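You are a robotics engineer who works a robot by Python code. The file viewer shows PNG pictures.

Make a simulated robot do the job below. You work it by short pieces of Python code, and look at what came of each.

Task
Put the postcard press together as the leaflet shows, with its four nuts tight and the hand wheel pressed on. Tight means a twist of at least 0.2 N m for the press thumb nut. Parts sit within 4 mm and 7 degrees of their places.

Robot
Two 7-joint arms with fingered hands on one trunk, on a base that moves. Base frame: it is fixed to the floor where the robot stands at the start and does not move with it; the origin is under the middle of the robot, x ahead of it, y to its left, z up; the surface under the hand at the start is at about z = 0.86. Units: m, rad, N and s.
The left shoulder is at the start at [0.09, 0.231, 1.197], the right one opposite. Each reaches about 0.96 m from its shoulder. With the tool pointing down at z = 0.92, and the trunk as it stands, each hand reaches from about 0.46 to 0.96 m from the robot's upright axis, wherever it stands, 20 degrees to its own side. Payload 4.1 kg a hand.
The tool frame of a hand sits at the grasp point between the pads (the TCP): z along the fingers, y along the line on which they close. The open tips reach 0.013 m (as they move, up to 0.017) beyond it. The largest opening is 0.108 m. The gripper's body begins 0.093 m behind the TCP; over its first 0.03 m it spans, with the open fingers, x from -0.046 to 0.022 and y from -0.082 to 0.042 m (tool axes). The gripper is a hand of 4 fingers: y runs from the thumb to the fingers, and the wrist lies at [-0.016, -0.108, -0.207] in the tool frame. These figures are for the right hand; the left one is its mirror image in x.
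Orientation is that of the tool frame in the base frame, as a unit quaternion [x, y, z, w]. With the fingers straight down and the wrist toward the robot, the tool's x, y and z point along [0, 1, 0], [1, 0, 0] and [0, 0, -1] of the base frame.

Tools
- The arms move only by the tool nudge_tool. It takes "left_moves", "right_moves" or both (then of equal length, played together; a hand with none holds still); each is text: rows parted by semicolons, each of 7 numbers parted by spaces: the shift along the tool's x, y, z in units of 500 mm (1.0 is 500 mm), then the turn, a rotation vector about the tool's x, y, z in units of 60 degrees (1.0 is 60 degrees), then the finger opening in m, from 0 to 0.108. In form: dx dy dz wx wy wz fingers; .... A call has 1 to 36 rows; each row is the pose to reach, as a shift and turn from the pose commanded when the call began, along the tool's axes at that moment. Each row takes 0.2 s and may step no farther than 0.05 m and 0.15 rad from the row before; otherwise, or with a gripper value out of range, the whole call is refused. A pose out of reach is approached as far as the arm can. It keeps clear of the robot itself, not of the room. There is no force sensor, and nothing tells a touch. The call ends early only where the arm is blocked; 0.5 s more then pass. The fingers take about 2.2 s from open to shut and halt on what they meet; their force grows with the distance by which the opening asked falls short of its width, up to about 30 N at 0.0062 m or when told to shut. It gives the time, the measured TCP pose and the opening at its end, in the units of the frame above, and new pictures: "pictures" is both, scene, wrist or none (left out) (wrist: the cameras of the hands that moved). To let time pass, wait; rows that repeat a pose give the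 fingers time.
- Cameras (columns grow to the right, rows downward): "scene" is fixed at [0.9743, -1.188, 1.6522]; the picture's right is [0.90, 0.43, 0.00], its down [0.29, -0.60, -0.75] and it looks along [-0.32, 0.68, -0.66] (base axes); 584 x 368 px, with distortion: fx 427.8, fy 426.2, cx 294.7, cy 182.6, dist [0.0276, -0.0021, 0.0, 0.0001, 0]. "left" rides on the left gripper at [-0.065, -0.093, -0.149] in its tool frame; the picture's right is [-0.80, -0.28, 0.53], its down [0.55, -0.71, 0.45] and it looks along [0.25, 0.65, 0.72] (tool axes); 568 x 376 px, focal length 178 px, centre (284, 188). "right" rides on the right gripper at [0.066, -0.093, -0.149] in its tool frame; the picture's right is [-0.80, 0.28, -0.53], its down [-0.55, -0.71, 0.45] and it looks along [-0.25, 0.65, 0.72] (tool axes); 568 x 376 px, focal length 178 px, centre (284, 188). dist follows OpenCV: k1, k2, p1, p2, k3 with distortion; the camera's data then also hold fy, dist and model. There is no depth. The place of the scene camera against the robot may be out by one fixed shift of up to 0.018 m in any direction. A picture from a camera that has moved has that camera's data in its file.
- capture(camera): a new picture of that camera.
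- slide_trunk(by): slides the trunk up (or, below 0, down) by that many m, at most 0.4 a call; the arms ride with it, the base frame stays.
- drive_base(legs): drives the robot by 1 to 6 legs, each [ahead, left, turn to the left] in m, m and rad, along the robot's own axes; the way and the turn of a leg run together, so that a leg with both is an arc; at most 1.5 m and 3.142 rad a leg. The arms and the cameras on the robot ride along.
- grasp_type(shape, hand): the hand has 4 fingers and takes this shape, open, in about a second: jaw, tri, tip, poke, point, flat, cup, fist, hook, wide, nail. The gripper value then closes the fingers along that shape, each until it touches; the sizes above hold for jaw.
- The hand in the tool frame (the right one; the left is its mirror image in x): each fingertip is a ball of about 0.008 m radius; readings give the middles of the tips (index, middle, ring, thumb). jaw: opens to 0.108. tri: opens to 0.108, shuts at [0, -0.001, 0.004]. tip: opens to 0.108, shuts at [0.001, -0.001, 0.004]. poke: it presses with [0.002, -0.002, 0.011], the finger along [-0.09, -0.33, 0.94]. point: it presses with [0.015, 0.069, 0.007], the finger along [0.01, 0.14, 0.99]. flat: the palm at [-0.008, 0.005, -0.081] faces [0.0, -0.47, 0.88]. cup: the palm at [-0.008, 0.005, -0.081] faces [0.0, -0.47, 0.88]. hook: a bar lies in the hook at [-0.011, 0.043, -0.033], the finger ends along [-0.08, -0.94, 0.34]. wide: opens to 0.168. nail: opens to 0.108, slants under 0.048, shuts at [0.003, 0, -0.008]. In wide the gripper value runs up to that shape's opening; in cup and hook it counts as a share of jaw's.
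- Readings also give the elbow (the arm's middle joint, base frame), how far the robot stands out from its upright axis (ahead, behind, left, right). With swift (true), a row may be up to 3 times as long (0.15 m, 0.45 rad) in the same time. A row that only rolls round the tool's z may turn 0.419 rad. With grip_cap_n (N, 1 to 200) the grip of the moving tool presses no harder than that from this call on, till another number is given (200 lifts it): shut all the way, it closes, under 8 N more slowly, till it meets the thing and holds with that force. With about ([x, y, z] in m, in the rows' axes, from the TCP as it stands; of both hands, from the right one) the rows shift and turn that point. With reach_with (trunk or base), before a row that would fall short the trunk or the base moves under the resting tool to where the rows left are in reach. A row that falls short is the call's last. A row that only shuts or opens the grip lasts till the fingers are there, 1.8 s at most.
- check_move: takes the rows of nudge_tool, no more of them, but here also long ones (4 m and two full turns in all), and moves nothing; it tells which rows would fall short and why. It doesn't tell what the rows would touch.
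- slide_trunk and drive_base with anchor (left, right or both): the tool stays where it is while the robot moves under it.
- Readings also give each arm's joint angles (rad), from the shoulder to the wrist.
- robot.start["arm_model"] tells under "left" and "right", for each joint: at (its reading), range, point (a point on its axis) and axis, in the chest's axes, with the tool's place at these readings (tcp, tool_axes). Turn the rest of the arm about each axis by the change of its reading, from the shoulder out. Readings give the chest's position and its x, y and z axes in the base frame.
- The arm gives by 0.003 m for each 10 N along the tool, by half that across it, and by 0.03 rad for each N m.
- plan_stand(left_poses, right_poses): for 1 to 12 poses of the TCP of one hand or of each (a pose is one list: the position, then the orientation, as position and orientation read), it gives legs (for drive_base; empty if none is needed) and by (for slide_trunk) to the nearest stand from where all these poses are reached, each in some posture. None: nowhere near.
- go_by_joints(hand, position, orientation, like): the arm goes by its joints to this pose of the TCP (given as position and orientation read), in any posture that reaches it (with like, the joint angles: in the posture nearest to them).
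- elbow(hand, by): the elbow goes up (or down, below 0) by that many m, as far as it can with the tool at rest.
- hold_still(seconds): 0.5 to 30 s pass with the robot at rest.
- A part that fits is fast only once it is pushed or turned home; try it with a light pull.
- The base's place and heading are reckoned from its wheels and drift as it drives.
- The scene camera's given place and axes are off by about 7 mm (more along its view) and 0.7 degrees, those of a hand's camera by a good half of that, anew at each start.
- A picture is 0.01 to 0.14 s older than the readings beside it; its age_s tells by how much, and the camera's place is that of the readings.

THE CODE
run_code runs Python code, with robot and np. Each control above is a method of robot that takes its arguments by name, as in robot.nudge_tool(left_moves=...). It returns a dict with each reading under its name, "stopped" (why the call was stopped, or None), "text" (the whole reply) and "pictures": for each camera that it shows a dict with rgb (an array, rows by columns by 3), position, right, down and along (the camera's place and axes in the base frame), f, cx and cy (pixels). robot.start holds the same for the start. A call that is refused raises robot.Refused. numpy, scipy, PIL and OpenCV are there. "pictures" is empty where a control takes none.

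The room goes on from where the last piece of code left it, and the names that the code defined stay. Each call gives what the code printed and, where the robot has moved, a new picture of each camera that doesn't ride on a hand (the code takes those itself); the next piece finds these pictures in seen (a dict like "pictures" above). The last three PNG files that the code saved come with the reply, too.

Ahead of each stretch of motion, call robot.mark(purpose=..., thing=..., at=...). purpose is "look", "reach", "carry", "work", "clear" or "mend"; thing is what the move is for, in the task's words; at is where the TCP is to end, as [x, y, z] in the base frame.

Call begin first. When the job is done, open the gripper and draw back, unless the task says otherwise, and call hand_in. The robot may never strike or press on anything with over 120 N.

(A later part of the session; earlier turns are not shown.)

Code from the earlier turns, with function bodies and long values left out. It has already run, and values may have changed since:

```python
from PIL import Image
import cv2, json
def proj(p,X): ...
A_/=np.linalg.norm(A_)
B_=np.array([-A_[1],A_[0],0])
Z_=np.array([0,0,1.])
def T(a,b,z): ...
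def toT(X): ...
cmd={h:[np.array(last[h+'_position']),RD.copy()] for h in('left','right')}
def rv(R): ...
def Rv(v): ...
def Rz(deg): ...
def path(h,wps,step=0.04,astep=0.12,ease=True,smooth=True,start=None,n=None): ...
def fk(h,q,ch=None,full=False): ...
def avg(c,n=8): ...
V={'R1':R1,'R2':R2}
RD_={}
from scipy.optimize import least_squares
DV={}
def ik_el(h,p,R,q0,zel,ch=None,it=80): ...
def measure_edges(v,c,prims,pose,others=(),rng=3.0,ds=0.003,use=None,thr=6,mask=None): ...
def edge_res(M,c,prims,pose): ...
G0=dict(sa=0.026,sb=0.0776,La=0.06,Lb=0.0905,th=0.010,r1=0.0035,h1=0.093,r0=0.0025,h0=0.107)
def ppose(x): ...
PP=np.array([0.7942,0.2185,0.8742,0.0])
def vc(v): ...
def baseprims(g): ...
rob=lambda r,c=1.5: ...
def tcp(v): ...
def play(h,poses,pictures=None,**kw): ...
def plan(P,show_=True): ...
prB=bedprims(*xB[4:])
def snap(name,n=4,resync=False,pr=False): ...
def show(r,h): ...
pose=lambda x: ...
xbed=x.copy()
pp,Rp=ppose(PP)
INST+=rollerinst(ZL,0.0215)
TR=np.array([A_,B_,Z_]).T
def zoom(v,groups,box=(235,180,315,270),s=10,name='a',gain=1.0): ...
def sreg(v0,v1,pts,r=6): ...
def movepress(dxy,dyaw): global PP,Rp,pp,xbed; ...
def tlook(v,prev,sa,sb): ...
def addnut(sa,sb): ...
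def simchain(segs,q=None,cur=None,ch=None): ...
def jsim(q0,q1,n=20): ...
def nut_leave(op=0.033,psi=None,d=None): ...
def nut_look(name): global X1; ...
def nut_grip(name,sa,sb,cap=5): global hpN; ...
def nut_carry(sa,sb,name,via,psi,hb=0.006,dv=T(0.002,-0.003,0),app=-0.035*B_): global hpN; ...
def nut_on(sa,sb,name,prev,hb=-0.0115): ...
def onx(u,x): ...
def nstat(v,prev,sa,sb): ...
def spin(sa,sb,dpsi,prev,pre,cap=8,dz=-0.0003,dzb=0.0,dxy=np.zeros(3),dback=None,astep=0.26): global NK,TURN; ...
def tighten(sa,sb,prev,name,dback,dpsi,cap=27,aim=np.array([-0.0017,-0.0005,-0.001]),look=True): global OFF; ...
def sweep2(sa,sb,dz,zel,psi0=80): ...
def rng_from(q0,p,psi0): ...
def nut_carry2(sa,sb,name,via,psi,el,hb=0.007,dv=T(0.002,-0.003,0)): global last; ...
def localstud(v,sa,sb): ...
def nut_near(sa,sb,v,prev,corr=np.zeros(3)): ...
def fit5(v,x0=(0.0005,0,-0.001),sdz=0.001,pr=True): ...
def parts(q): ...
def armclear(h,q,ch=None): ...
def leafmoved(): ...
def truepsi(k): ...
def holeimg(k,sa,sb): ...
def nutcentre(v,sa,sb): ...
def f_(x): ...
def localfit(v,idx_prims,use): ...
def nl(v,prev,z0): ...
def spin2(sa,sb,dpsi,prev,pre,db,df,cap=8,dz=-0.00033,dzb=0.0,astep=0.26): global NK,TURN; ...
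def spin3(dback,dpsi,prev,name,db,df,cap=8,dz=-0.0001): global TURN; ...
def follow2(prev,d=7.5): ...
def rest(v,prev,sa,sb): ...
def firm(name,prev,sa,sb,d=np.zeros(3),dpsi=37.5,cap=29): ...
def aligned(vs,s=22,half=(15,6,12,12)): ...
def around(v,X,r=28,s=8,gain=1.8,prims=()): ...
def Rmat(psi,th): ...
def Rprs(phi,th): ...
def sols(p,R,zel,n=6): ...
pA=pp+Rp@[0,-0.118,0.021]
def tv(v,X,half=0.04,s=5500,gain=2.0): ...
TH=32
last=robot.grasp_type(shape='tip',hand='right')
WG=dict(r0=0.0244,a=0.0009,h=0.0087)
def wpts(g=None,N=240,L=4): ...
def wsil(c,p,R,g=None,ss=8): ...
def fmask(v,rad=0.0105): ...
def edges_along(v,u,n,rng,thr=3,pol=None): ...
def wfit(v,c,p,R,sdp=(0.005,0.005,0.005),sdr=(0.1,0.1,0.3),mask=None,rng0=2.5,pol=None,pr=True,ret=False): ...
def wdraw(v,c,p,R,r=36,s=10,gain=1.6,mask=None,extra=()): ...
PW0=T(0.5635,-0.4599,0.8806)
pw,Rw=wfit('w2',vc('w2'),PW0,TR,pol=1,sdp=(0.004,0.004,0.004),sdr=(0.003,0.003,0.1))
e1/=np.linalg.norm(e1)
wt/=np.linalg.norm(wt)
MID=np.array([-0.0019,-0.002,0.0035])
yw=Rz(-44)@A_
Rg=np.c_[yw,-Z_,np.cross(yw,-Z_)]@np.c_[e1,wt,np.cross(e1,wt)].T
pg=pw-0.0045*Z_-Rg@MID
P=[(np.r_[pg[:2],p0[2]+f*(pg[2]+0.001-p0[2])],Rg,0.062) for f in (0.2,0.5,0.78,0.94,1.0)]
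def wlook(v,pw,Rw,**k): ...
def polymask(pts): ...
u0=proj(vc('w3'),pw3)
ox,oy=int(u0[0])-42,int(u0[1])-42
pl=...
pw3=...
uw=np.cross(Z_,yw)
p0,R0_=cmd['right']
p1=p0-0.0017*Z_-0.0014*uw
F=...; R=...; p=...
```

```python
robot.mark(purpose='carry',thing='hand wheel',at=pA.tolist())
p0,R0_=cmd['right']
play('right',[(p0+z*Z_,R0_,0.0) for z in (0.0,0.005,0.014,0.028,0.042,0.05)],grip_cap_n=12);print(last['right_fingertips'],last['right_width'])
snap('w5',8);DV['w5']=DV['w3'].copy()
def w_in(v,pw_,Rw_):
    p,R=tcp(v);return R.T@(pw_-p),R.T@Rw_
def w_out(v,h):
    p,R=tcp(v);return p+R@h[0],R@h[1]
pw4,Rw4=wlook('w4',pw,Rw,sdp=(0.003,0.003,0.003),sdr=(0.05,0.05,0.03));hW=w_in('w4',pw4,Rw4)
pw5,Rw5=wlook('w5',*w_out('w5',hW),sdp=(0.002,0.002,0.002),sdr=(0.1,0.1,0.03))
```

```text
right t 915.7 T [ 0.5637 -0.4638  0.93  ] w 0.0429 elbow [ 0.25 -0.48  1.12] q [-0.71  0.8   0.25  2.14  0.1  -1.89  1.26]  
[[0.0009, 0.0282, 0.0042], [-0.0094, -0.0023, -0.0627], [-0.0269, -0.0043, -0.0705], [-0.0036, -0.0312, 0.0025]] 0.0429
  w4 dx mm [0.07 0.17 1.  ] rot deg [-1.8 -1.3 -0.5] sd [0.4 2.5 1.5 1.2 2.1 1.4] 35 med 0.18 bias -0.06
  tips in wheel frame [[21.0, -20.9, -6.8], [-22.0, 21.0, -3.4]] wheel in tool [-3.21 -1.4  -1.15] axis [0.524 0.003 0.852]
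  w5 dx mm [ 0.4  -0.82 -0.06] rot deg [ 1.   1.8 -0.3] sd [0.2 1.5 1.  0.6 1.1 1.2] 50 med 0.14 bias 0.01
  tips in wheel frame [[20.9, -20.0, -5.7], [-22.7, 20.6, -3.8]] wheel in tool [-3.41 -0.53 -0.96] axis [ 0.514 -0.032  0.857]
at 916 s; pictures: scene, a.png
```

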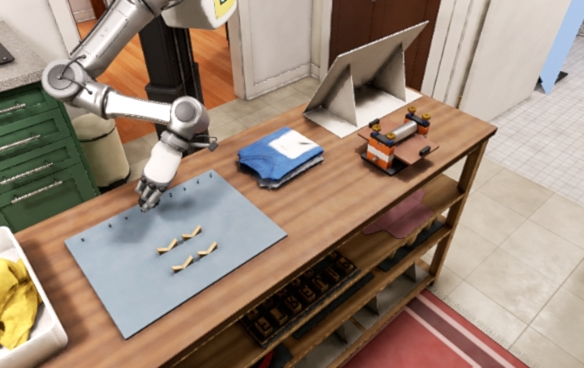

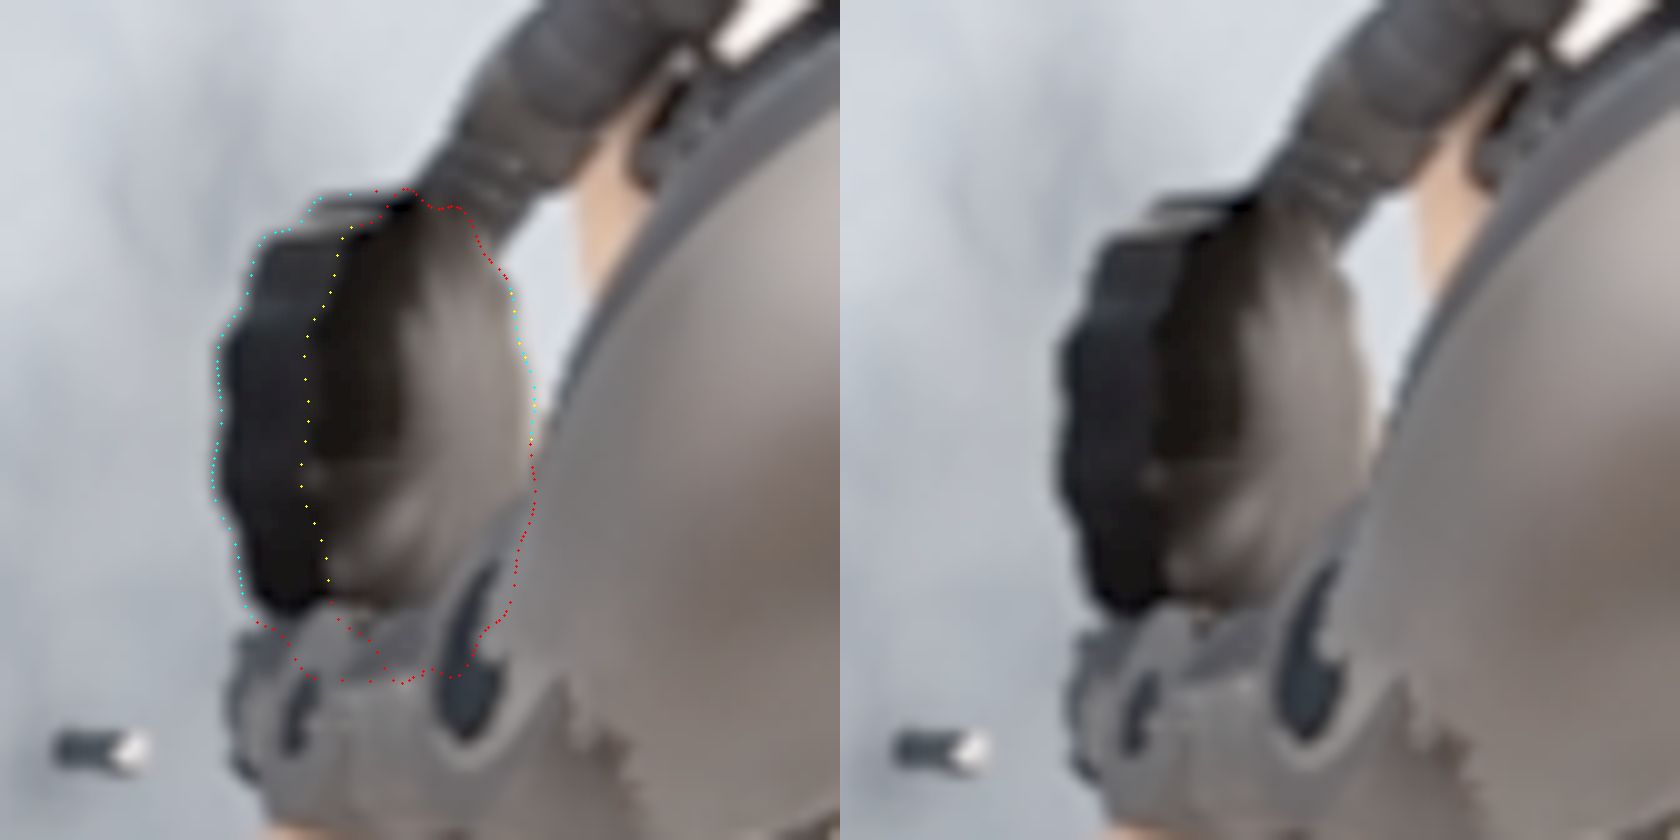

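```python
HW=0.0157;AXT=-0.1095
hWp=np.array([-0.0033,-0.0013,-0.0011]);wax=np.array([0.522,-0.033,0.852]);wax/=np.linalg.norm(wax)
def wheel_target(gap,phi=18,hp=None,w=None):
    hp=hWp if hp is None else hp;w=wax if w is None else w
    e=np.array([0,1.,0]);e-=w*(e@w);e/=np.linalg.norm(e);b=Rp[:,1];a=Rv(np.radians(phi)*b)@Rp[:,0]
    R=np.c_[a,b,np.cross(a,b)]@np.c_[e,w,np.cross(e,w)].T
    return pp+Rp@[0,AXT-gap-HW,0.021]-R@hp,R
pt,Rt=wheel_target(0.015);print(toT(pt),toT(Rt[:,2]))
q0=np.array(last['right_joint angles'])
for d in (0.05*Z_-0.04*B_,0.07*Z_-0.06*B_,0.09*Z_-0.06*B_):
  for zel in (1.12,1.16):
    qh,e=ik_el('right',pt+d,Rt,np.array([0.15,0.89,-0.4,1.72,0.78,-0.69,1.59]),zel)
    Qj=np.linspace(q0,qh,21);Ps=np.array([toT(fk('right',q)[0]) for q in Qj]);print(qh.round(2),round(e,4),Ps[::3].round(3).tolist())
    print('   wrist',np.array([toT(fk('right',q,None,True)[2][5]) for q in Qj])[::4].round(2).tolist())
    simchain([('in',[(pt+0.01*Z_-0.012*B_,Rt),(pt,Rt),(pt+0.035*B_,Rt)])],q=qh,cur=(pt+d,Rt))
```

```text
[0.7908 0.0818 0.8943] [-0.1249  0.8537 -0.5055]
[-0.01  1.03 -0.32  1.84  0.76 -0.5   1.74] 0.0 [[0.559, -0.463, 0.932], [0.62, -0.391, 0.891], [0.67, -0.309, 0.865], [0.709, -0.223, 0.855], [0.739, -0.139, 0.862], [0.762, -0.063, 0.883], [0.78, 0.004, 0.916]]
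   wrist [[0.55, -0.31, 1.11], [0.58, -0.28, 1.09], [0.62, -0.24, 1.08], [0.65, -0.2, 1.07], [0.68, -0.17, 1.07], [0.71, -0.14, 1.07]]
   in 5 err 0.0 minmargin 0.7 j4 leaf 0.172 q [ 0.12  0.82 -0.4   1.69  0.61 -0.55  1.73] j2max 1.0 elb [ 0.48 -0.31  1.06] dq 0.06
[ 0.04  1.16 -0.51  1.82  0.6  -0.36  2.02] 0.0 [[0.559, -0.463, 0.932], [0.63, -0.384, 0.891], [0.685, -0.296, 0.867], [0.726, -0.207, 0.859], [0.753, -0.123, 0.867], [0.771, -0.05, 0.887], [0.784, 0.01, 0.918]]
   wrist [[0.55, -0.31, 1.11], [0.59, -0.27, 1.09], [0.62, -0.23, 1.07], [0.65, -0.19, 1.07], [0.68, -0.16, 1.06], [0.71, -0.14, 1.07]]
   in 5 err 0.0 minmargin 0.72 j4 leaf 0.172 q [ 0.17  0.94 -0.58  1.67  0.5  -0.43  1.98] j2max 1.13 elb [ 0.5  -0.32  1.09] dq 0.07
[-0.07  1.03 -0.2   1.89  0.86 -0.57  1.64] 0.0 [[0.559, -0.463, 0.932], [0.616, -0.395, 0.894], [0.665, -0.317, 0.872], [0.704, -0.236, 0.865], [0.734, -0.155, 0.874], [0.759, -0.081, 0.898], [0.779, -0.015, 0.934]]
   wrist [[0.55, -0.31, 1.11], [0.58, -0.28, 1.1], [0.62, -0.25, 1.09], [0.65, -0.22, 1.08], [0.68, -0.19, 1.08], [0.71, -0.16, 1.09]]
   in 5 err 0.0 minmargin 0.65 j4 leaf 0.172 q [ 0.11  0.76 -0.33  1.7   0.65 -0.6   1.63] j2max 0.99 elb [ 0.46 -0.3   1.05] dq 0.08
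[-0.04  1.16 -0.36  1.88  0.77 -0.43  1.84] 0.0 [[0.559, -0.463, 0.932], [0.625, -0.389, 0.895], [0.677, -0.307, 0.873], [0.716, -0.222, 0.868], [0.745, -0.142, 0.877], [0.765, -0.07, 0.901], [0.781, -0.01, 0.936]]
   wrist [[0.55, -0.31, 1.11], [0.59, -0.28, 1.1], [0.62, -0.24, 1.09], [0.65, -0.21, 1.08], [0.68, -0.18, 1.08], [0.71, -0.16, 1.09]]
   in 5 err 0.0 minmargin 0.67 j4 leaf 0.172 q [ 0.13  0.86 -0.46  1.69  0.58 -0.51  1.81] j2max 1.11 elb [ 0.48 -0.31  1.07] dq 0.09
[-0.07  1.02 -0.14  1.92  0.89 -0.64  1.63] 0.0 [[0.559, -0.463, 0.932], [0.616, -0.395, 0.897], [0.664, -0.319, 0.878], [0.704, -0.238, 0.874], [0.735, -0.158, 0.886], [0.76, -0.083, 0.913], [0.78, -0.016, 0.952]]
   wrist [[0.55, -0.31, 1.11], [0.58, -0.28, 1.1], [0.62, -0.25, 1.1], [0.65, -0.22, 1.1], [0.68, -0.19, 1.1], [0.71, -0.16, 1.11]]
   in 6 err 0.0 minmargin 0.61 j4 leaf 0.172 q [ 0.1   0.74 -0.3   1.7   0.66 -0.62  1.6 ] j2max 0.99 elb [ 0.46 -0.3   1.04] dq 0.06
[-0.06  1.15 -0.29  1.92  0.82 -0.49  1.8 ] 0.0 [[0.559, -0.463, 0.932], [0.624, -0.391, 0.898], [0.676, -0.309, 0.879], [0.715, -0.226, 0.877], [0.744, -0.145, 0.889], [0.765, -0.073, 0.916], [0.781, -0.012, 0.954]]
   wrist [[0.55, -0.31, 1.11], [0.59, -0.28, 1.1], [0.62, -0.24, 1.09], [0.65, -0.21, 1.09], [0.68, -0.18, 1.1], [0.71, -0.16, 1.11]]
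   in 6 err 0.0 minmargin 0.62 j4 leaf 0.172 q [ 0.13  0.83 -0.42  1.69  0.6  -0.54  1.76] j2max 1.11 elb [ 0.48 -0.31  1.06] dq 0.08
at 916 s; pictures: none, as the robot has not moved
```

```python
p0,R0_=cmd['right']
def lowest(q):
    p,R,pts,ax=fk('right',q,None,True);S=np.vstack([np.linspace(pts[3],pts[5],12),np.linspace(pts[2],pts[3],8)]);S=np.array([toT(s) for s in S])
    surf=np.where((S[:,0]>0.43)&(S[:,0]<0.72)&(S[:,1]>-0.25)&(S[:,1]<0.09),0.905,np.where(S[:,0]>0.32,0.865,0.5));return (S[:,2]-0.075-surf).min()
Rm=lambda f:Rv(f*rv(Rt@R0_.T))@R0_
for via in ([(T(0.63,-0.36,0.975),Rm(0.25)),(T(0.74,-0.14,0.99),Rm(0.7)),(pt+0.085*Z_-0.07*B_,Rt)],
            [(T(0.66,-0.38,0.975),Rm(0.3)),(T(0.77,-0.18,0.99),Rm(0.8)),(pt+0.085*Z_-0.07*B_,Rt)]):
    P=path('right',via);Q=plan(P);print([round(lowest(q),3) for q in Q])
    print([toT(fk('right',q,None,True)[2][3]).round(2).tolist() for q in Q[::4]])
```

```text
rows 16 err 0.0 end q [ 0.06  0.42  0.4   1.92  0.84 -1.25  1.06] min margin [0.48 0.83 2.11 0.26 2.02 0.11 1.76] j6 -1.9 -1.25 j2max 0.81 elbow end [ 0.4  -0.24  0.98] min elbow z 0.983 leaf 0.237
[np.float64(0.181), np.float64(0.18), np.float64(0.177), np.float64(0.165), np.float64(0.155), np.float64(0.132), np.float64(0.12), np.float64(0.109), np.float64(0.098), np.float64(0.088), np.float64(0.078), np.float64(0.067), np.float64(0.057), np.float64(0.047), np.float64(0.028), np.float64(0.025)]
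[[0.26, -0.47, 1.12], [0.32, -0.44, 1.08], [0.37, -0.37, 1.04], [0.39, -0.29, 1.0]]
rows 18 err 0.0 end q [ 0.06  0.43  0.4   1.92  0.84 -1.25  1.06] min margin [0.47 0.83 1.98 0.35 1.94 0.14 1.76] j6 -1.87 -1.25 j2max 0.81 elbow end [ 0.4  -0.24  0.98] min elbow z 0.983 leaf 0.237
[np.float64(0.181), np.float64(0.183), np.float64(0.183), np.float64(0.175), np.float64(0.17), np.float64(0.151), np.float64(0.14), np.float64(0.13), np.float64(0.12), np.float64(0.11), np.float64(0.1), np.float64(0.091), np.float64(0.079), np.float64(0.069), np.float64(0.059), np.float64(0.045), np.float64(0.028), np.float64(0.025)]
[[0.26, -0.47, 1.12], [0.31, -0.45, 1.1], [0.35, -0.4, 1.06], [0.38, -0.33, 1.02], [0.4, -0.25, 0.99]]
at 916 s; pictures: none, as the robot has not moved
```

```python
P=path('right',[(T(0.66,-0.38,0.972),Rm(0.3)),(T(0.765,-0.17,0.985),Rm(0.8))]);plan(P);play('right',P)
ez=last['right_elbow'][2];last=robot.elbow(hand='right',by=float(round(1.19-ez,3)));show(last,'right');print(last['right_fingertips'])
snap('w6',6)
pw6,Rw6=wlook('w6',*w_out('w6',(hWp,hW[1])),sdp=(0.002,0.002,0.002),sdr=(0.1,0.1,0.03),pol=None)
P=path('right',[(pt+0.03*Z_-0.06*B_,Rt),(pt+0.004*Z_-0.012*B_,Rt),(pt,Rt)],step=0.035);Q=plan(P);print([round(lowest(q),3) for q in Q])
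```

```text
rows 13 err 0.0 end q [-0.16  0.64  0.57  2.    0.9  -1.46  1.06] min margin [0.47 1.04 2.   0.35 1.96 0.14 1.76] j6 -1.87 -1.46 j2max 0.81 elbow end [ 0.37 -0.35  1.03] min elbow z 1.027 leaf 0.344
right t 918.8 T [ 0.7628 -0.1734  0.9878] w 0.0427 elbow [ 0.37 -0.36  1.03] q [-0.18  0.64  0.58  2.02  0.91 -1.47  1.07]  
right t 920.2 T [ 0.7633 -0.1734  0.9873] w 0.0428 elbow [ 0.39 -0.48  1.19] q [-0.5   1.15  0.27  2.02  1.08 -0.86  1.43]  
[[0.0009, 0.0282, 0.0042], [-0.0094, -0.0023, -0.0627], [-0.0269, -0.0043, -0.0705], [-0.0036, -0.0312, 0.0025]]
  w6 dx mm [ 0.54 -1.02 -0.3 ] rot deg [ 0.8  1.8 -0.6] sd [0.2 1.5 1.  0.6 1.1 1.2] 52 med 0.13 bias 0.02
  tips in wheel frame [[20.8, -19.6, -5.6], [-22.9, 20.8, -3.5]] wheel in tool [-3.41 -0.19 -0.68] axis [ 0.512 -0.029  0.859]
rows 10 err 0.0 end q [ 0.03  0.7  -0.16  1.73  0.76 -0.68  1.43] min margin [0.71 1.11 2.35 0.51 1.8  1.16 1.55] j6 -0.85 -0.67 j2max 1.13 elbow end [ 0.44 -0.31  1.03] min elbow z 1.03 leaf 0.195
[np.float64(0.216), np.float64(0.199), np.float64(0.141), np.float64(0.123), np.float64(0.105), np.float64(0.086), np.float64(0.068), np.float64(0.052), np.float64(0.042), np.float64(0.039)]
at 920 s; pictures: scene, a.png
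```

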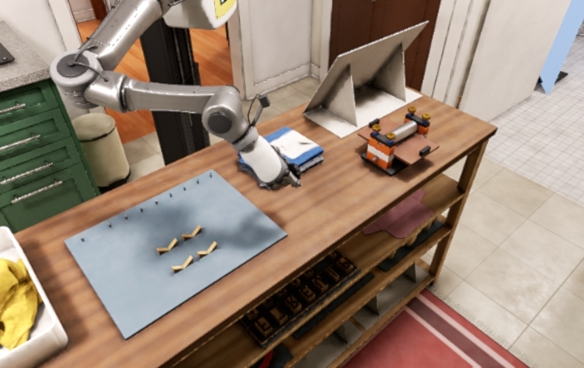

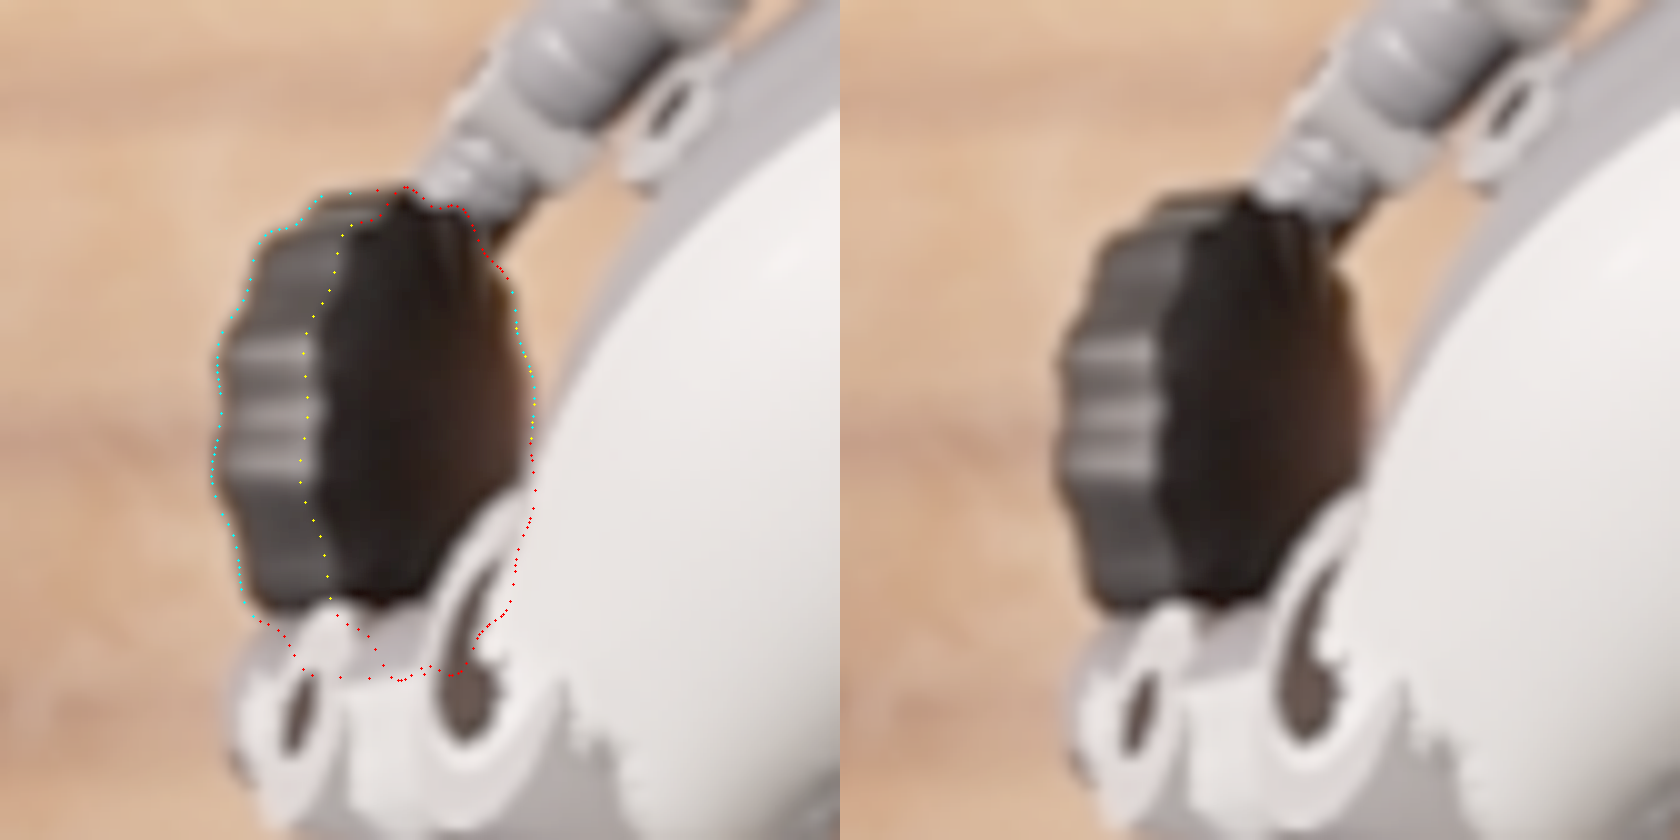

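```python
cmd['right']=[tcp('w6')[0],cmd['right'][1]]
pt,Rt=wheel_target(0.016);pt=pt+0.002*Z_
P=path('right',[(pt+0.035*Z_-0.06*B_,Rt),(pt+0.005*Z_-0.012*B_,Rt),(pt,Rt)],step=0.035);Q=plan(P);play('right',P)
print(lowest(np.array(last['right_joint angles'])),last['right_fingertips'])
snap('w7',10);DV['w7']=T(0.001,-0.001,0)
V['S30']=avg('scene',12)
zoom('w7',[(baseprims(G0)+INST,ppose(PP),(0,255,0))],gain=1.3,s=5,box=(60,60,380,340))
```

```text
rows 10 err 0.0 end q [ 0.03  0.71 -0.16  1.74  0.76 -0.68  1.44] min margin [0.71 1.11 2.35 0.51 1.81 1.16 1.55] j6 -0.85 -0.68 j2max 1.13 elbow end [ 0.44 -0.31  1.03] min elbow z 1.032 leaf 0.195
right t 922.7 T [0.7909 0.0759 0.8975] w 0.0424 elbow [ 0.44 -0.31  1.03] q [ 0.02  0.7  -0.14  1.76  0.75 -0.7   1.44]  
0.04715644568432831 [[-0.0007, 0.0275, 0.0036], [-0.0094, -0.0023, -0.0627], [-0.0269, -0.0043, -0.0705], [-0.0036, -0.0312, 0.0025]]
at 923 s; pictures: scene, a.png
```

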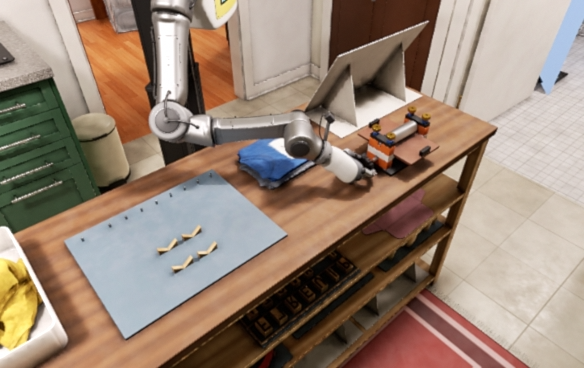

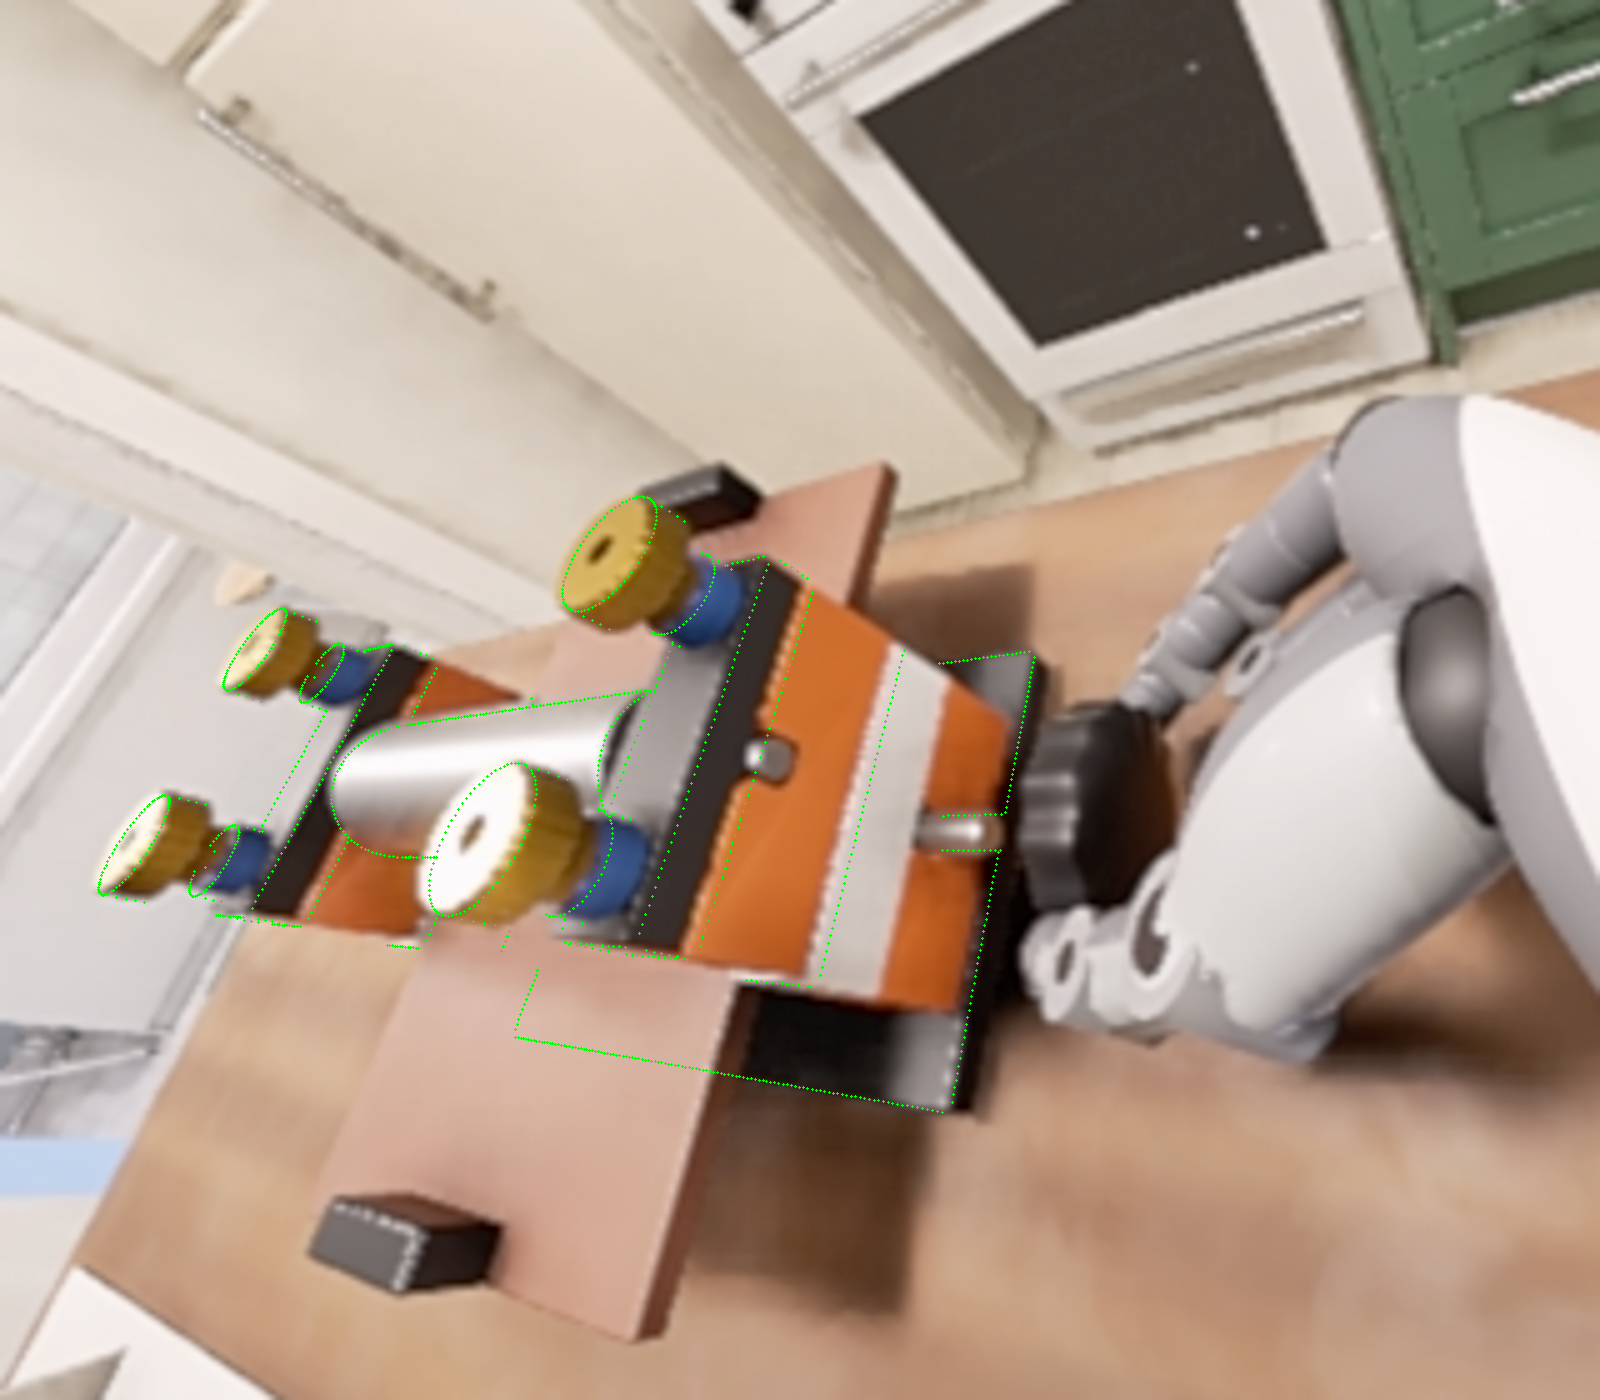

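```python
def wfit2(views,g0,free_g=True,pr=True):
    """views: list of (v,c,p,R,sdp,sdr,mask,inner). joint fit of r0,a,h and the poses"""
    g=np.array([g0['r0'],g0['a'],g0['h']]);xs=[np.zeros(6) for _ in views];G=lambda g:dict(r0=g[0],a=g[1],h=g[2])
    pf=lambda i,x:(views[i][2]+views[i][3]@x[:3],views[i][3]@Rv(x[3:]))
    for it in range(5):
        MS=[]
        for i,(v,c,p,R,sdp,sdr,mask,inner) in enumerate(views):
            pi,Ri=pf(i,xs[i]);k,u,n=wsil(c,pi,Ri,G(g))
            if inner:
                X=wpts(G(g))[0];U=proj(c,X@Ri.T+pi);t=np.roll(U,-2,0)-np.roll(U,2,0);t/=np.linalg.norm(t,axis=1)[:,None];cl=Ri.T@(c['position']-pi)
                j=np.where(X[:,:2]@cl[:2]/np.linalg.norm(cl[:2])>0.013)[0][::2];k=np.r_[k,j];u=np.r_[u,U[j]];n=np.r_[n,np.c_[-t[j,1],t[j,0]]]
            if mask is not None:
                ok=cv2.dilate(mask,np.ones((3,3),np.uint8))[u[:,1].round().astype(int).clip(0,375),u[:,0].round().astype(int).clip(0,567)]==0;k,u,n=k[ok],u[ok],n[ok]
            gd,e,w=edges_along(v,u,n,2.0 if it<2 else 1.3);MS.append((k[gd],e[gd],n[gd],w[gd]))
        def res1(i,g,x):
            k,e,n,w=MS[i];pi,Ri=pf(i,x);return ((proj(views[i][1],wpts(G(g)).reshape(-1,3)[k]@Ri.T+pi)-e)*n).sum(1)
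        def f(z):
            g_=z[:3];out=[(g_-[g0['r0'],g0['a'],g0['h']])/(0.002 if free_g else 1e-6)]
            for i in range(len(views)):
                x=z[3+6*i:9+6*i];out+=[rob(res1(i,g_,x)*MS[i][3]/0.3)*0.6,x/np.r_[views[i][4],views[i][5]]]
            return np.concatenate(out)
        s=least_squares(f,np.r_[g,np.concatenate(xs)],x_scale=np.r_[[1e-3]*3,np.tile([1e-3]*3+[0.03]*3,len(views))]);g=s.x[:3];xs=list(s.x[3:].reshape(-1,6))
    if pr:
        print('g',(g*1000).round(2))
        for i,x in enumerate(xs): r=res1(i,g,x);print('  ',views[i][0],(x[:3]*1000).round(2),np.degrees(x[3:]).round(1),len(r),np.median(np.abs(r)).round(2))
    return G(g),[pf(i,x) for i,x in enumerate(xs)]
Rw0=Rz(1.1)@TR
views=[(v,vc(v),PW0,Rw0,(0.002,0.002,0.0007),(0.005,0.005,0.01),None,True) for v in ('g9b','g3b','g10a','g10h','m4a','w1','w2')]
gW,ps=wfit2(views,WG)
for g in (gW,):
    for v in ('w5','w6','w7'):
        p_,R_=w_out(v,(hWp,w_in('w6',pw6,Rw6)[1]))
        for fg in (False,):
            g2,ps2=wfit2([(v,vc(v),p_,R_,(0.003,0.003,0.003),(0.1,0.1,0.1),fmask(v),True)],g,free_g=fg,pr=False);h=w_in(v,*ps2[0]);print(v,(h[0]*1000).round(2),(-h[1][:,2]).round(3))
```

```text
g [24.69  0.83 10.03]
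   g9b [-0.69  0.77  0.  ] [ 0.1 -0.   0.1] 211 0.15
   g3b [ 1.03 -0.88  0.6 ] [ 0.1 -0.2 -0.1] 246 0.17
   g10a [-0.07  0.41  0.29] [ 0.5 -0.3 -0.4] 197 0.14
   g10h [ 0.28  0.8  -0.19] [ 0.1 -0.  -0.3] 178 0.16
   m4a [ 1.33 -0.33 -0.26] [ 0.   0.1 -0.2] 121 0.17
   w1 [-1.26 -3.27  0.16] [ 0.  -0.  -0.1] 146 0.13
   w2 [-1.53 -1.65  0.36] [-0.5  0.  -0. ] 147 0.18
w5 [-3.51 -0.58 -0.95] [ 0.511 -0.039  0.859]
w6 [-2.2  -3.3  -5.17] [ 0.525 -0.063  0.849]
w7 [-0.31 -6.25 -8.68] [ 0.56  -0.082  0.825]
at 923 s; pictures: none, as the robot has not moved
```

```python
WG.update(r0=0.02465,a=0.00085,h=0.0102)
hs=[]
for v in ('w5','w6'):
    pw_,Rw_=wfit(v,vc(v),*w_out(v,(hWp,w_in('w6',pw6,Rw6)[1])),mask=fmask(v),sdp=(0.002,0.002,0.002),sdr=(0.05,0.05,0.03));h=w_in(v,pw_,Rw_);hs.append(h);print((h[0]*1000).round(2),(-h[1][:,2]).round(3))
hW6=hs[1]
PR=[('box',[0,0,-0.0051],[0.0588,0.091,0.0051]),('box',[0,-0.0781,0.0132],[0.038,0.011,0.0132]),('box',[0,-0.0781,0.0368],[0.0384,0.0115,0.0105]),('box',[0,-0.0781,0.0617],[0.038,0.011,0.014]),('box',[0,-0.0781,0.0817],[0.038,0.011,0.006]),
    ('box',[0,0.0781,0.0617],[0.038,0.011,0.014]),('box',[0,0.0781,0.0817],[0.038,0.011,0.006]),('cyl',[0,0,0.0704],1,0.018,0.058,(-1,1)),('cyl',[0,-0.0878,0.021],1,0.004,0.0218,(-1,))]
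for sa in (-1,1):
    for sb in (-1,1):
        PR+=[('cyl',[sa*0.026,sb*0.0781,0.1064],2,0.012,0.005,(1,-1)),('cyl',[sa*0.026,sb*0.0781,0.0922],2,0.009,0.004,(-1,))]
def pfit(v,use=None,free=6,pr=True,x0=None,mask=None):
    c=vc(v);x=np.zeros(6) if x0 is None else x0.copy();o=np.array([0,-0.09,0.03]);pf=lambda x:(pp+Rp@(x[:3]+o-Rv(x[3:])@o),Rp@Rv(x[3:]))
    sd=np.r_[[0.01]*3,[0.03 if free==6 else 1e-4]*2,0.03]
    for it in range(5):
        M=measure_edges(v,c,PR,pf(x),rng=3 if it<2 else 1.5,use=use,ds=0.002,others=[(prB,pose(xbed))],mask=mask)
        s=least_squares(lambda x:np.r_[rob(edge_res(M,c,PR,pf(x))/0.3)*0.5,x/sd],x,x_scale=sd);x=s.x
    e=edge_res(M,c,PR,pf(x))
    if pr: print(v,'press shift',(x[:3]*1000).round(2),'rot',np.degrees(x[3:]).round(2),len(e),np.median(np.abs(e)).round(2))
    return x,pf(x)
def wmask(v,h):
    c=vc(v);p_,R_=w_out(v,h);U=proj(c,wpts().reshape(-1,3)@R_.T+p_);m=np.zeros((376,568),np.uint8);cv2.fillPoly(m,[cv2.convexHull(np.round(U).astype(np.int32))],1);return cv2.dilate(m|fmask(v),np.ones((5,5),np.uint8))
mk=wmask('w7',hW6)
x7,ps7=pfit('w7',mask=mk);pfit('w7',free=4,mask=mk);pfit('w7',use=[0,1,2,3,4,8],mask=mk);pfit('w7',use=[0,1,2,3,4,8],free=4,mask=mk)
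im=wdraw('w7',vc('w7'),*w_out('w7',hW6),r=48,s=9,gain=1.6,extra=[(PR,ps7,(0,255,0))]);Image.fromarray(np.hstack([im,around('w7',w_out('w7',hW6)[0],r=48,s=9,gain=1.6)])).save('a.png')
```

```text
w5 dx mm [ 0.31 -0.88 -0.02] rot deg [ 0.3  0.3 -0.3] sd [0.2 1.5 1.  0.6 1.1 1.2] 50 med 0.15 bias 0.01
[-3.61 -0.46 -0.86] [ 0.513 -0.037  0.858]
  w6 dx mm [ 0.46 -1.15 -0.22] rot deg [ 0.3  0.3 -0.5] sd [0.2 1.5 1.  0.6 1.  1.2] 48 med 0.13 bias 0.02
[-3.58 -0.17 -0.64] [ 0.512 -0.037  0.858]
w7 press shift [ 0.46  4.11 -0.12] rot [ 0.19  0.14 -0.26] 1258 0.34
w7 press shift [0.54 3.84 0.05] rot [ 0.    0.   -0.29] 1260 0.34
w7 press shift [0.22 3.42 0.4 ] rot [-0.52  0.21 -0.23] 537 0.32
w7 press shift [0.16 3.25 0.75] rot [-0.    0.   -0.34] 535 0.31
at 923 s; pictures: a.png
```

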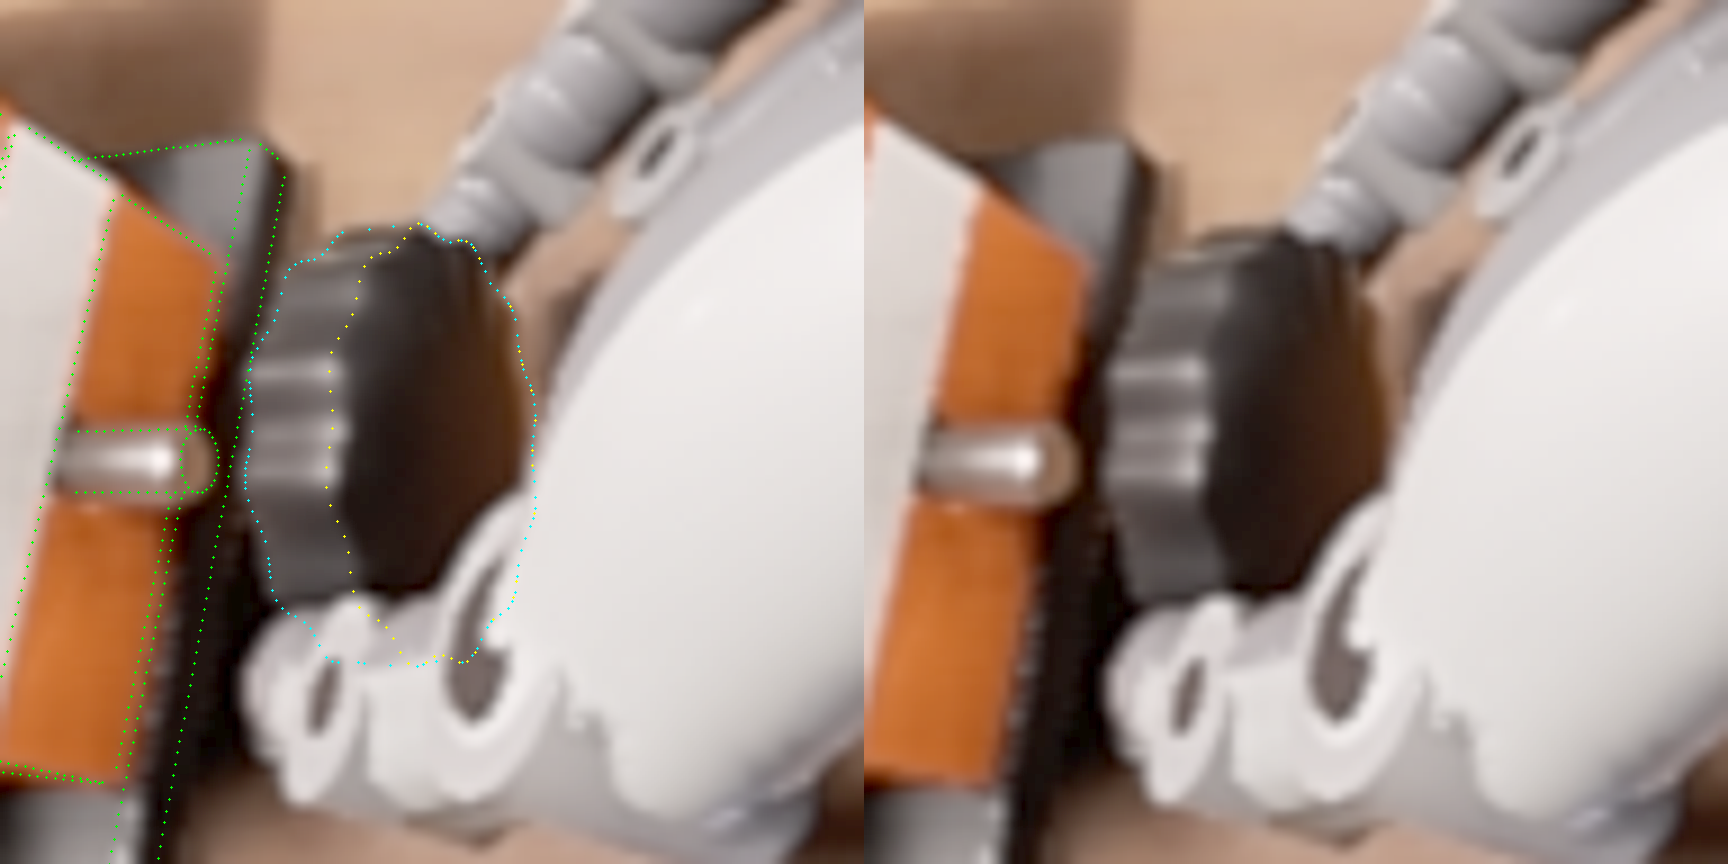

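```python
PR[8]=('cyl',[0,-0.0878,0.021],1,0.005,0.0218,(-1,))
hWp=np.array([-0.0035,-0.0007,-0.0009]);wax=np.array([0.516,-0.036,0.856]);wax/=np.linalg.norm(wax)
def wrel(v,ps,hp=None,w=None):
    hp=hWp if hp is None else hp;w=wax if w is None else w
    p,R=tcp(v);e=ps[1].T@(p+R@(hp+HW*w)-ps[0])-[0,AXT,0.021];ax=ps[1].T@R@w
    print('   hub end - axle tip (a,b,z) mm',(e*1000).round(2),'axis',ax.round(3));return e,ax
for use,free in ((None,6),(None,4),([0,1,2,3,4,8],6),([0,1,2,3,4,8],4),([0,3,4,8,9,10,13,14],4),([7,9,11,13,15],6)):
    x,ps=pfit('w7',use=use,free=free,mask=mk);wrel('w7',ps)
x7,ps7=pfit('w7',mask=mk,free=4)
zoom('w7',[(PR,ps7,(0,255,0))],gain=1.3,s=10,box=(135,150,300,295))
```

```text
w7 press shift [ 0.45  4.08 -0.11] rot [ 0.18  0.14 -0.27] 1255 0.34
   hub end - axle tip (a,b,z) mm [  0.87 -20.93   2.31] axis [-0.008  1.    -0.005]
w7 press shift [0.52 3.82 0.06] rot [ 0.   0.  -0.3] 1258 0.35
   hub end - axle tip (a,b,z) mm [  0.81 -20.65   2.01] axis [-0.008  1.    -0.002]
w7 press shift [0.16 3.35 0.45] rot [-0.52  0.19 -0.29] 531 0.3
   hub end - axle tip (a,b,z) mm [  1.18 -20.11   1.26] axis [-0.008  1.     0.007]
w7 press shift [0.12 3.19 0.78] rot [-0.    0.   -0.36] 530 0.3
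   hub end - axle tip (a,b,z) mm [  1.24 -20.02   1.28] axis [-0.009  1.    -0.002]
w7 press shift [ 0.64  4.36 -0.34] rot [ 0.    0.   -0.64] 582 0.33
   hub end - axle tip (a,b,z) mm [  0.94 -21.19   2.41] axis [-0.014  1.    -0.002]
w7 press shift [ 0.56  3.63 -0.1 ] rot [ 0.04 -0.   -0.46] 432 0.3
   hub end - axle tip (a,b,z) mm [  0.88 -20.46   2.19] axis [-0.011  1.    -0.002]
w7 press shift [0.52 3.82 0.06] rot [ 0.   0.  -0.3] 1258 0.35
at 923 s; pictures: a.png
```

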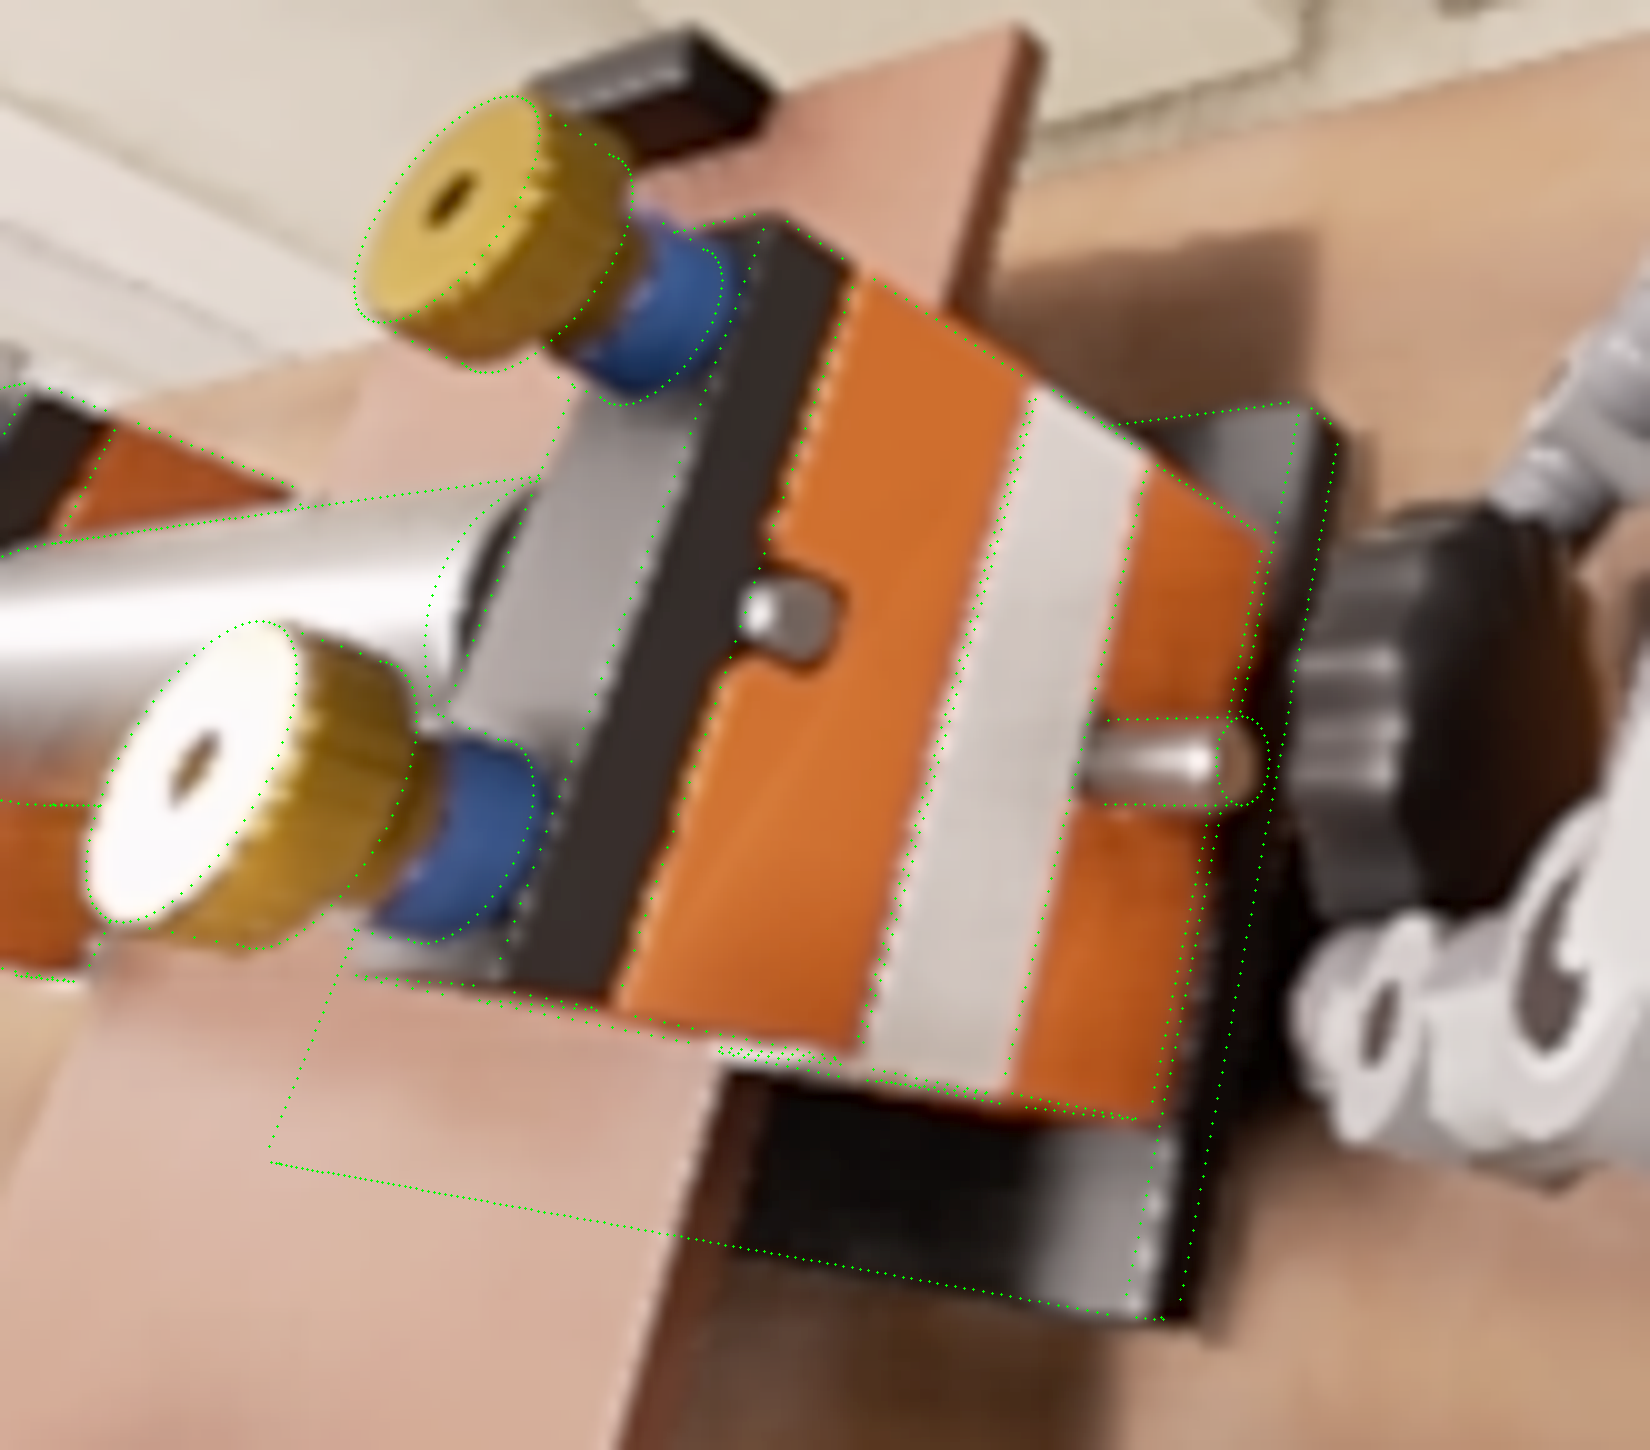

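```python
AXO=np.array([-0.0005,0.0007,0.0001])
def wstate(v,prev=None,h=None,x0=None,show_=True):
    mk=wmask(v,hW6 if h is None else h);x,ps=pfit(v,mask=mk,free=4,x0=x0);x2,ps2=pfit(v,use=[0,1,2,3,4],mask=mk,free=4,x0=x,pr=False)
    p,R=tcp(v);es=[q[1].T@(p+R@(hWp+HW*wax)-q[0])-[0,AXT,0.021]-AXO for q in (ps,ps2)];e=0.65*es[0]+0.35*es[1];ax=ps[1].T@R@wax
    print('   hub end - axle tip (a,b,z) mm',(e*1000).round(2),'axis',ax.round(3),'tips',(np.array(RD_[v][0]['right_fingertips'])[[0,3]]*1000).round(1).tolist())
    if show_:
        hh=hW6 if h is None else h
        Image.fromarray(np.hstack([wdraw(v,vc(v),*w_out(v,hh),r=48,s=9,gain=1.6,extra=[(PR,ps,(0,255,0))]),around(v,w_out(v,hh)[0],r=48,s=9,gain=1.6)])).save('a.png')
    return e,ax,x,ps
e,ax,x7,ps7=wstate('w7',show_=False)
p0,R0_=cmd['right'];dR=Rv(np.cross(ps7[1]@ax,ps7[1][:,1]));R1=dR@R0_;hub=hWp+HW*wax
d=ps7[1]@np.array([-0.9*e[0],-0.004-e[1],-0.9*e[2]]);p1=p0+R0_@hub+d-R1@hub
play('right',[(p0+(p1-p0)*[1,1,1]*f+(1-f)*0.7*ps7[1]@[-0.9*e[0],0,-0.9*e[2]],R1,0.0) for f in (0.25,0.6,0.88,1.0)])
snap('w8',10);DV['w8']=DV['w7'].copy();e,ax,x8,ps8=wstate('w8',x0=x7)
```

```text
w7 press shift [0.52 3.82 0.06] rot [ 0.   0.  -0.3] 1258 0.35
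   hub end - axle tip (a,b,z) mm [  1.43 -21.05   1.59] axis [-0.008  1.    -0.002] tips [[-0.7, 27.5, 3.6], [-3.6, -31.2, 2.5]]
right t 924.0 T [0.7914 0.0932 0.8984] w 0.0424 elbow [ 0.43 -0.3   1.02] q [ 0.04  0.66 -0.15  1.75  0.7  -0.72  1.46]  
w8 press shift [-0.43  3.54 -0.11] rot [ 0.    0.   -0.32] 1188 0.36
   hub end - axle tip (a,b,z) mm [ 0.88 -4.44  0.87] axis [ 0.     1.    -0.003] tips [[0.8, 27.2, 3.4], [-3.6, -31.2, 2.5]]
at 924 s; pictures: scene, a.png
```

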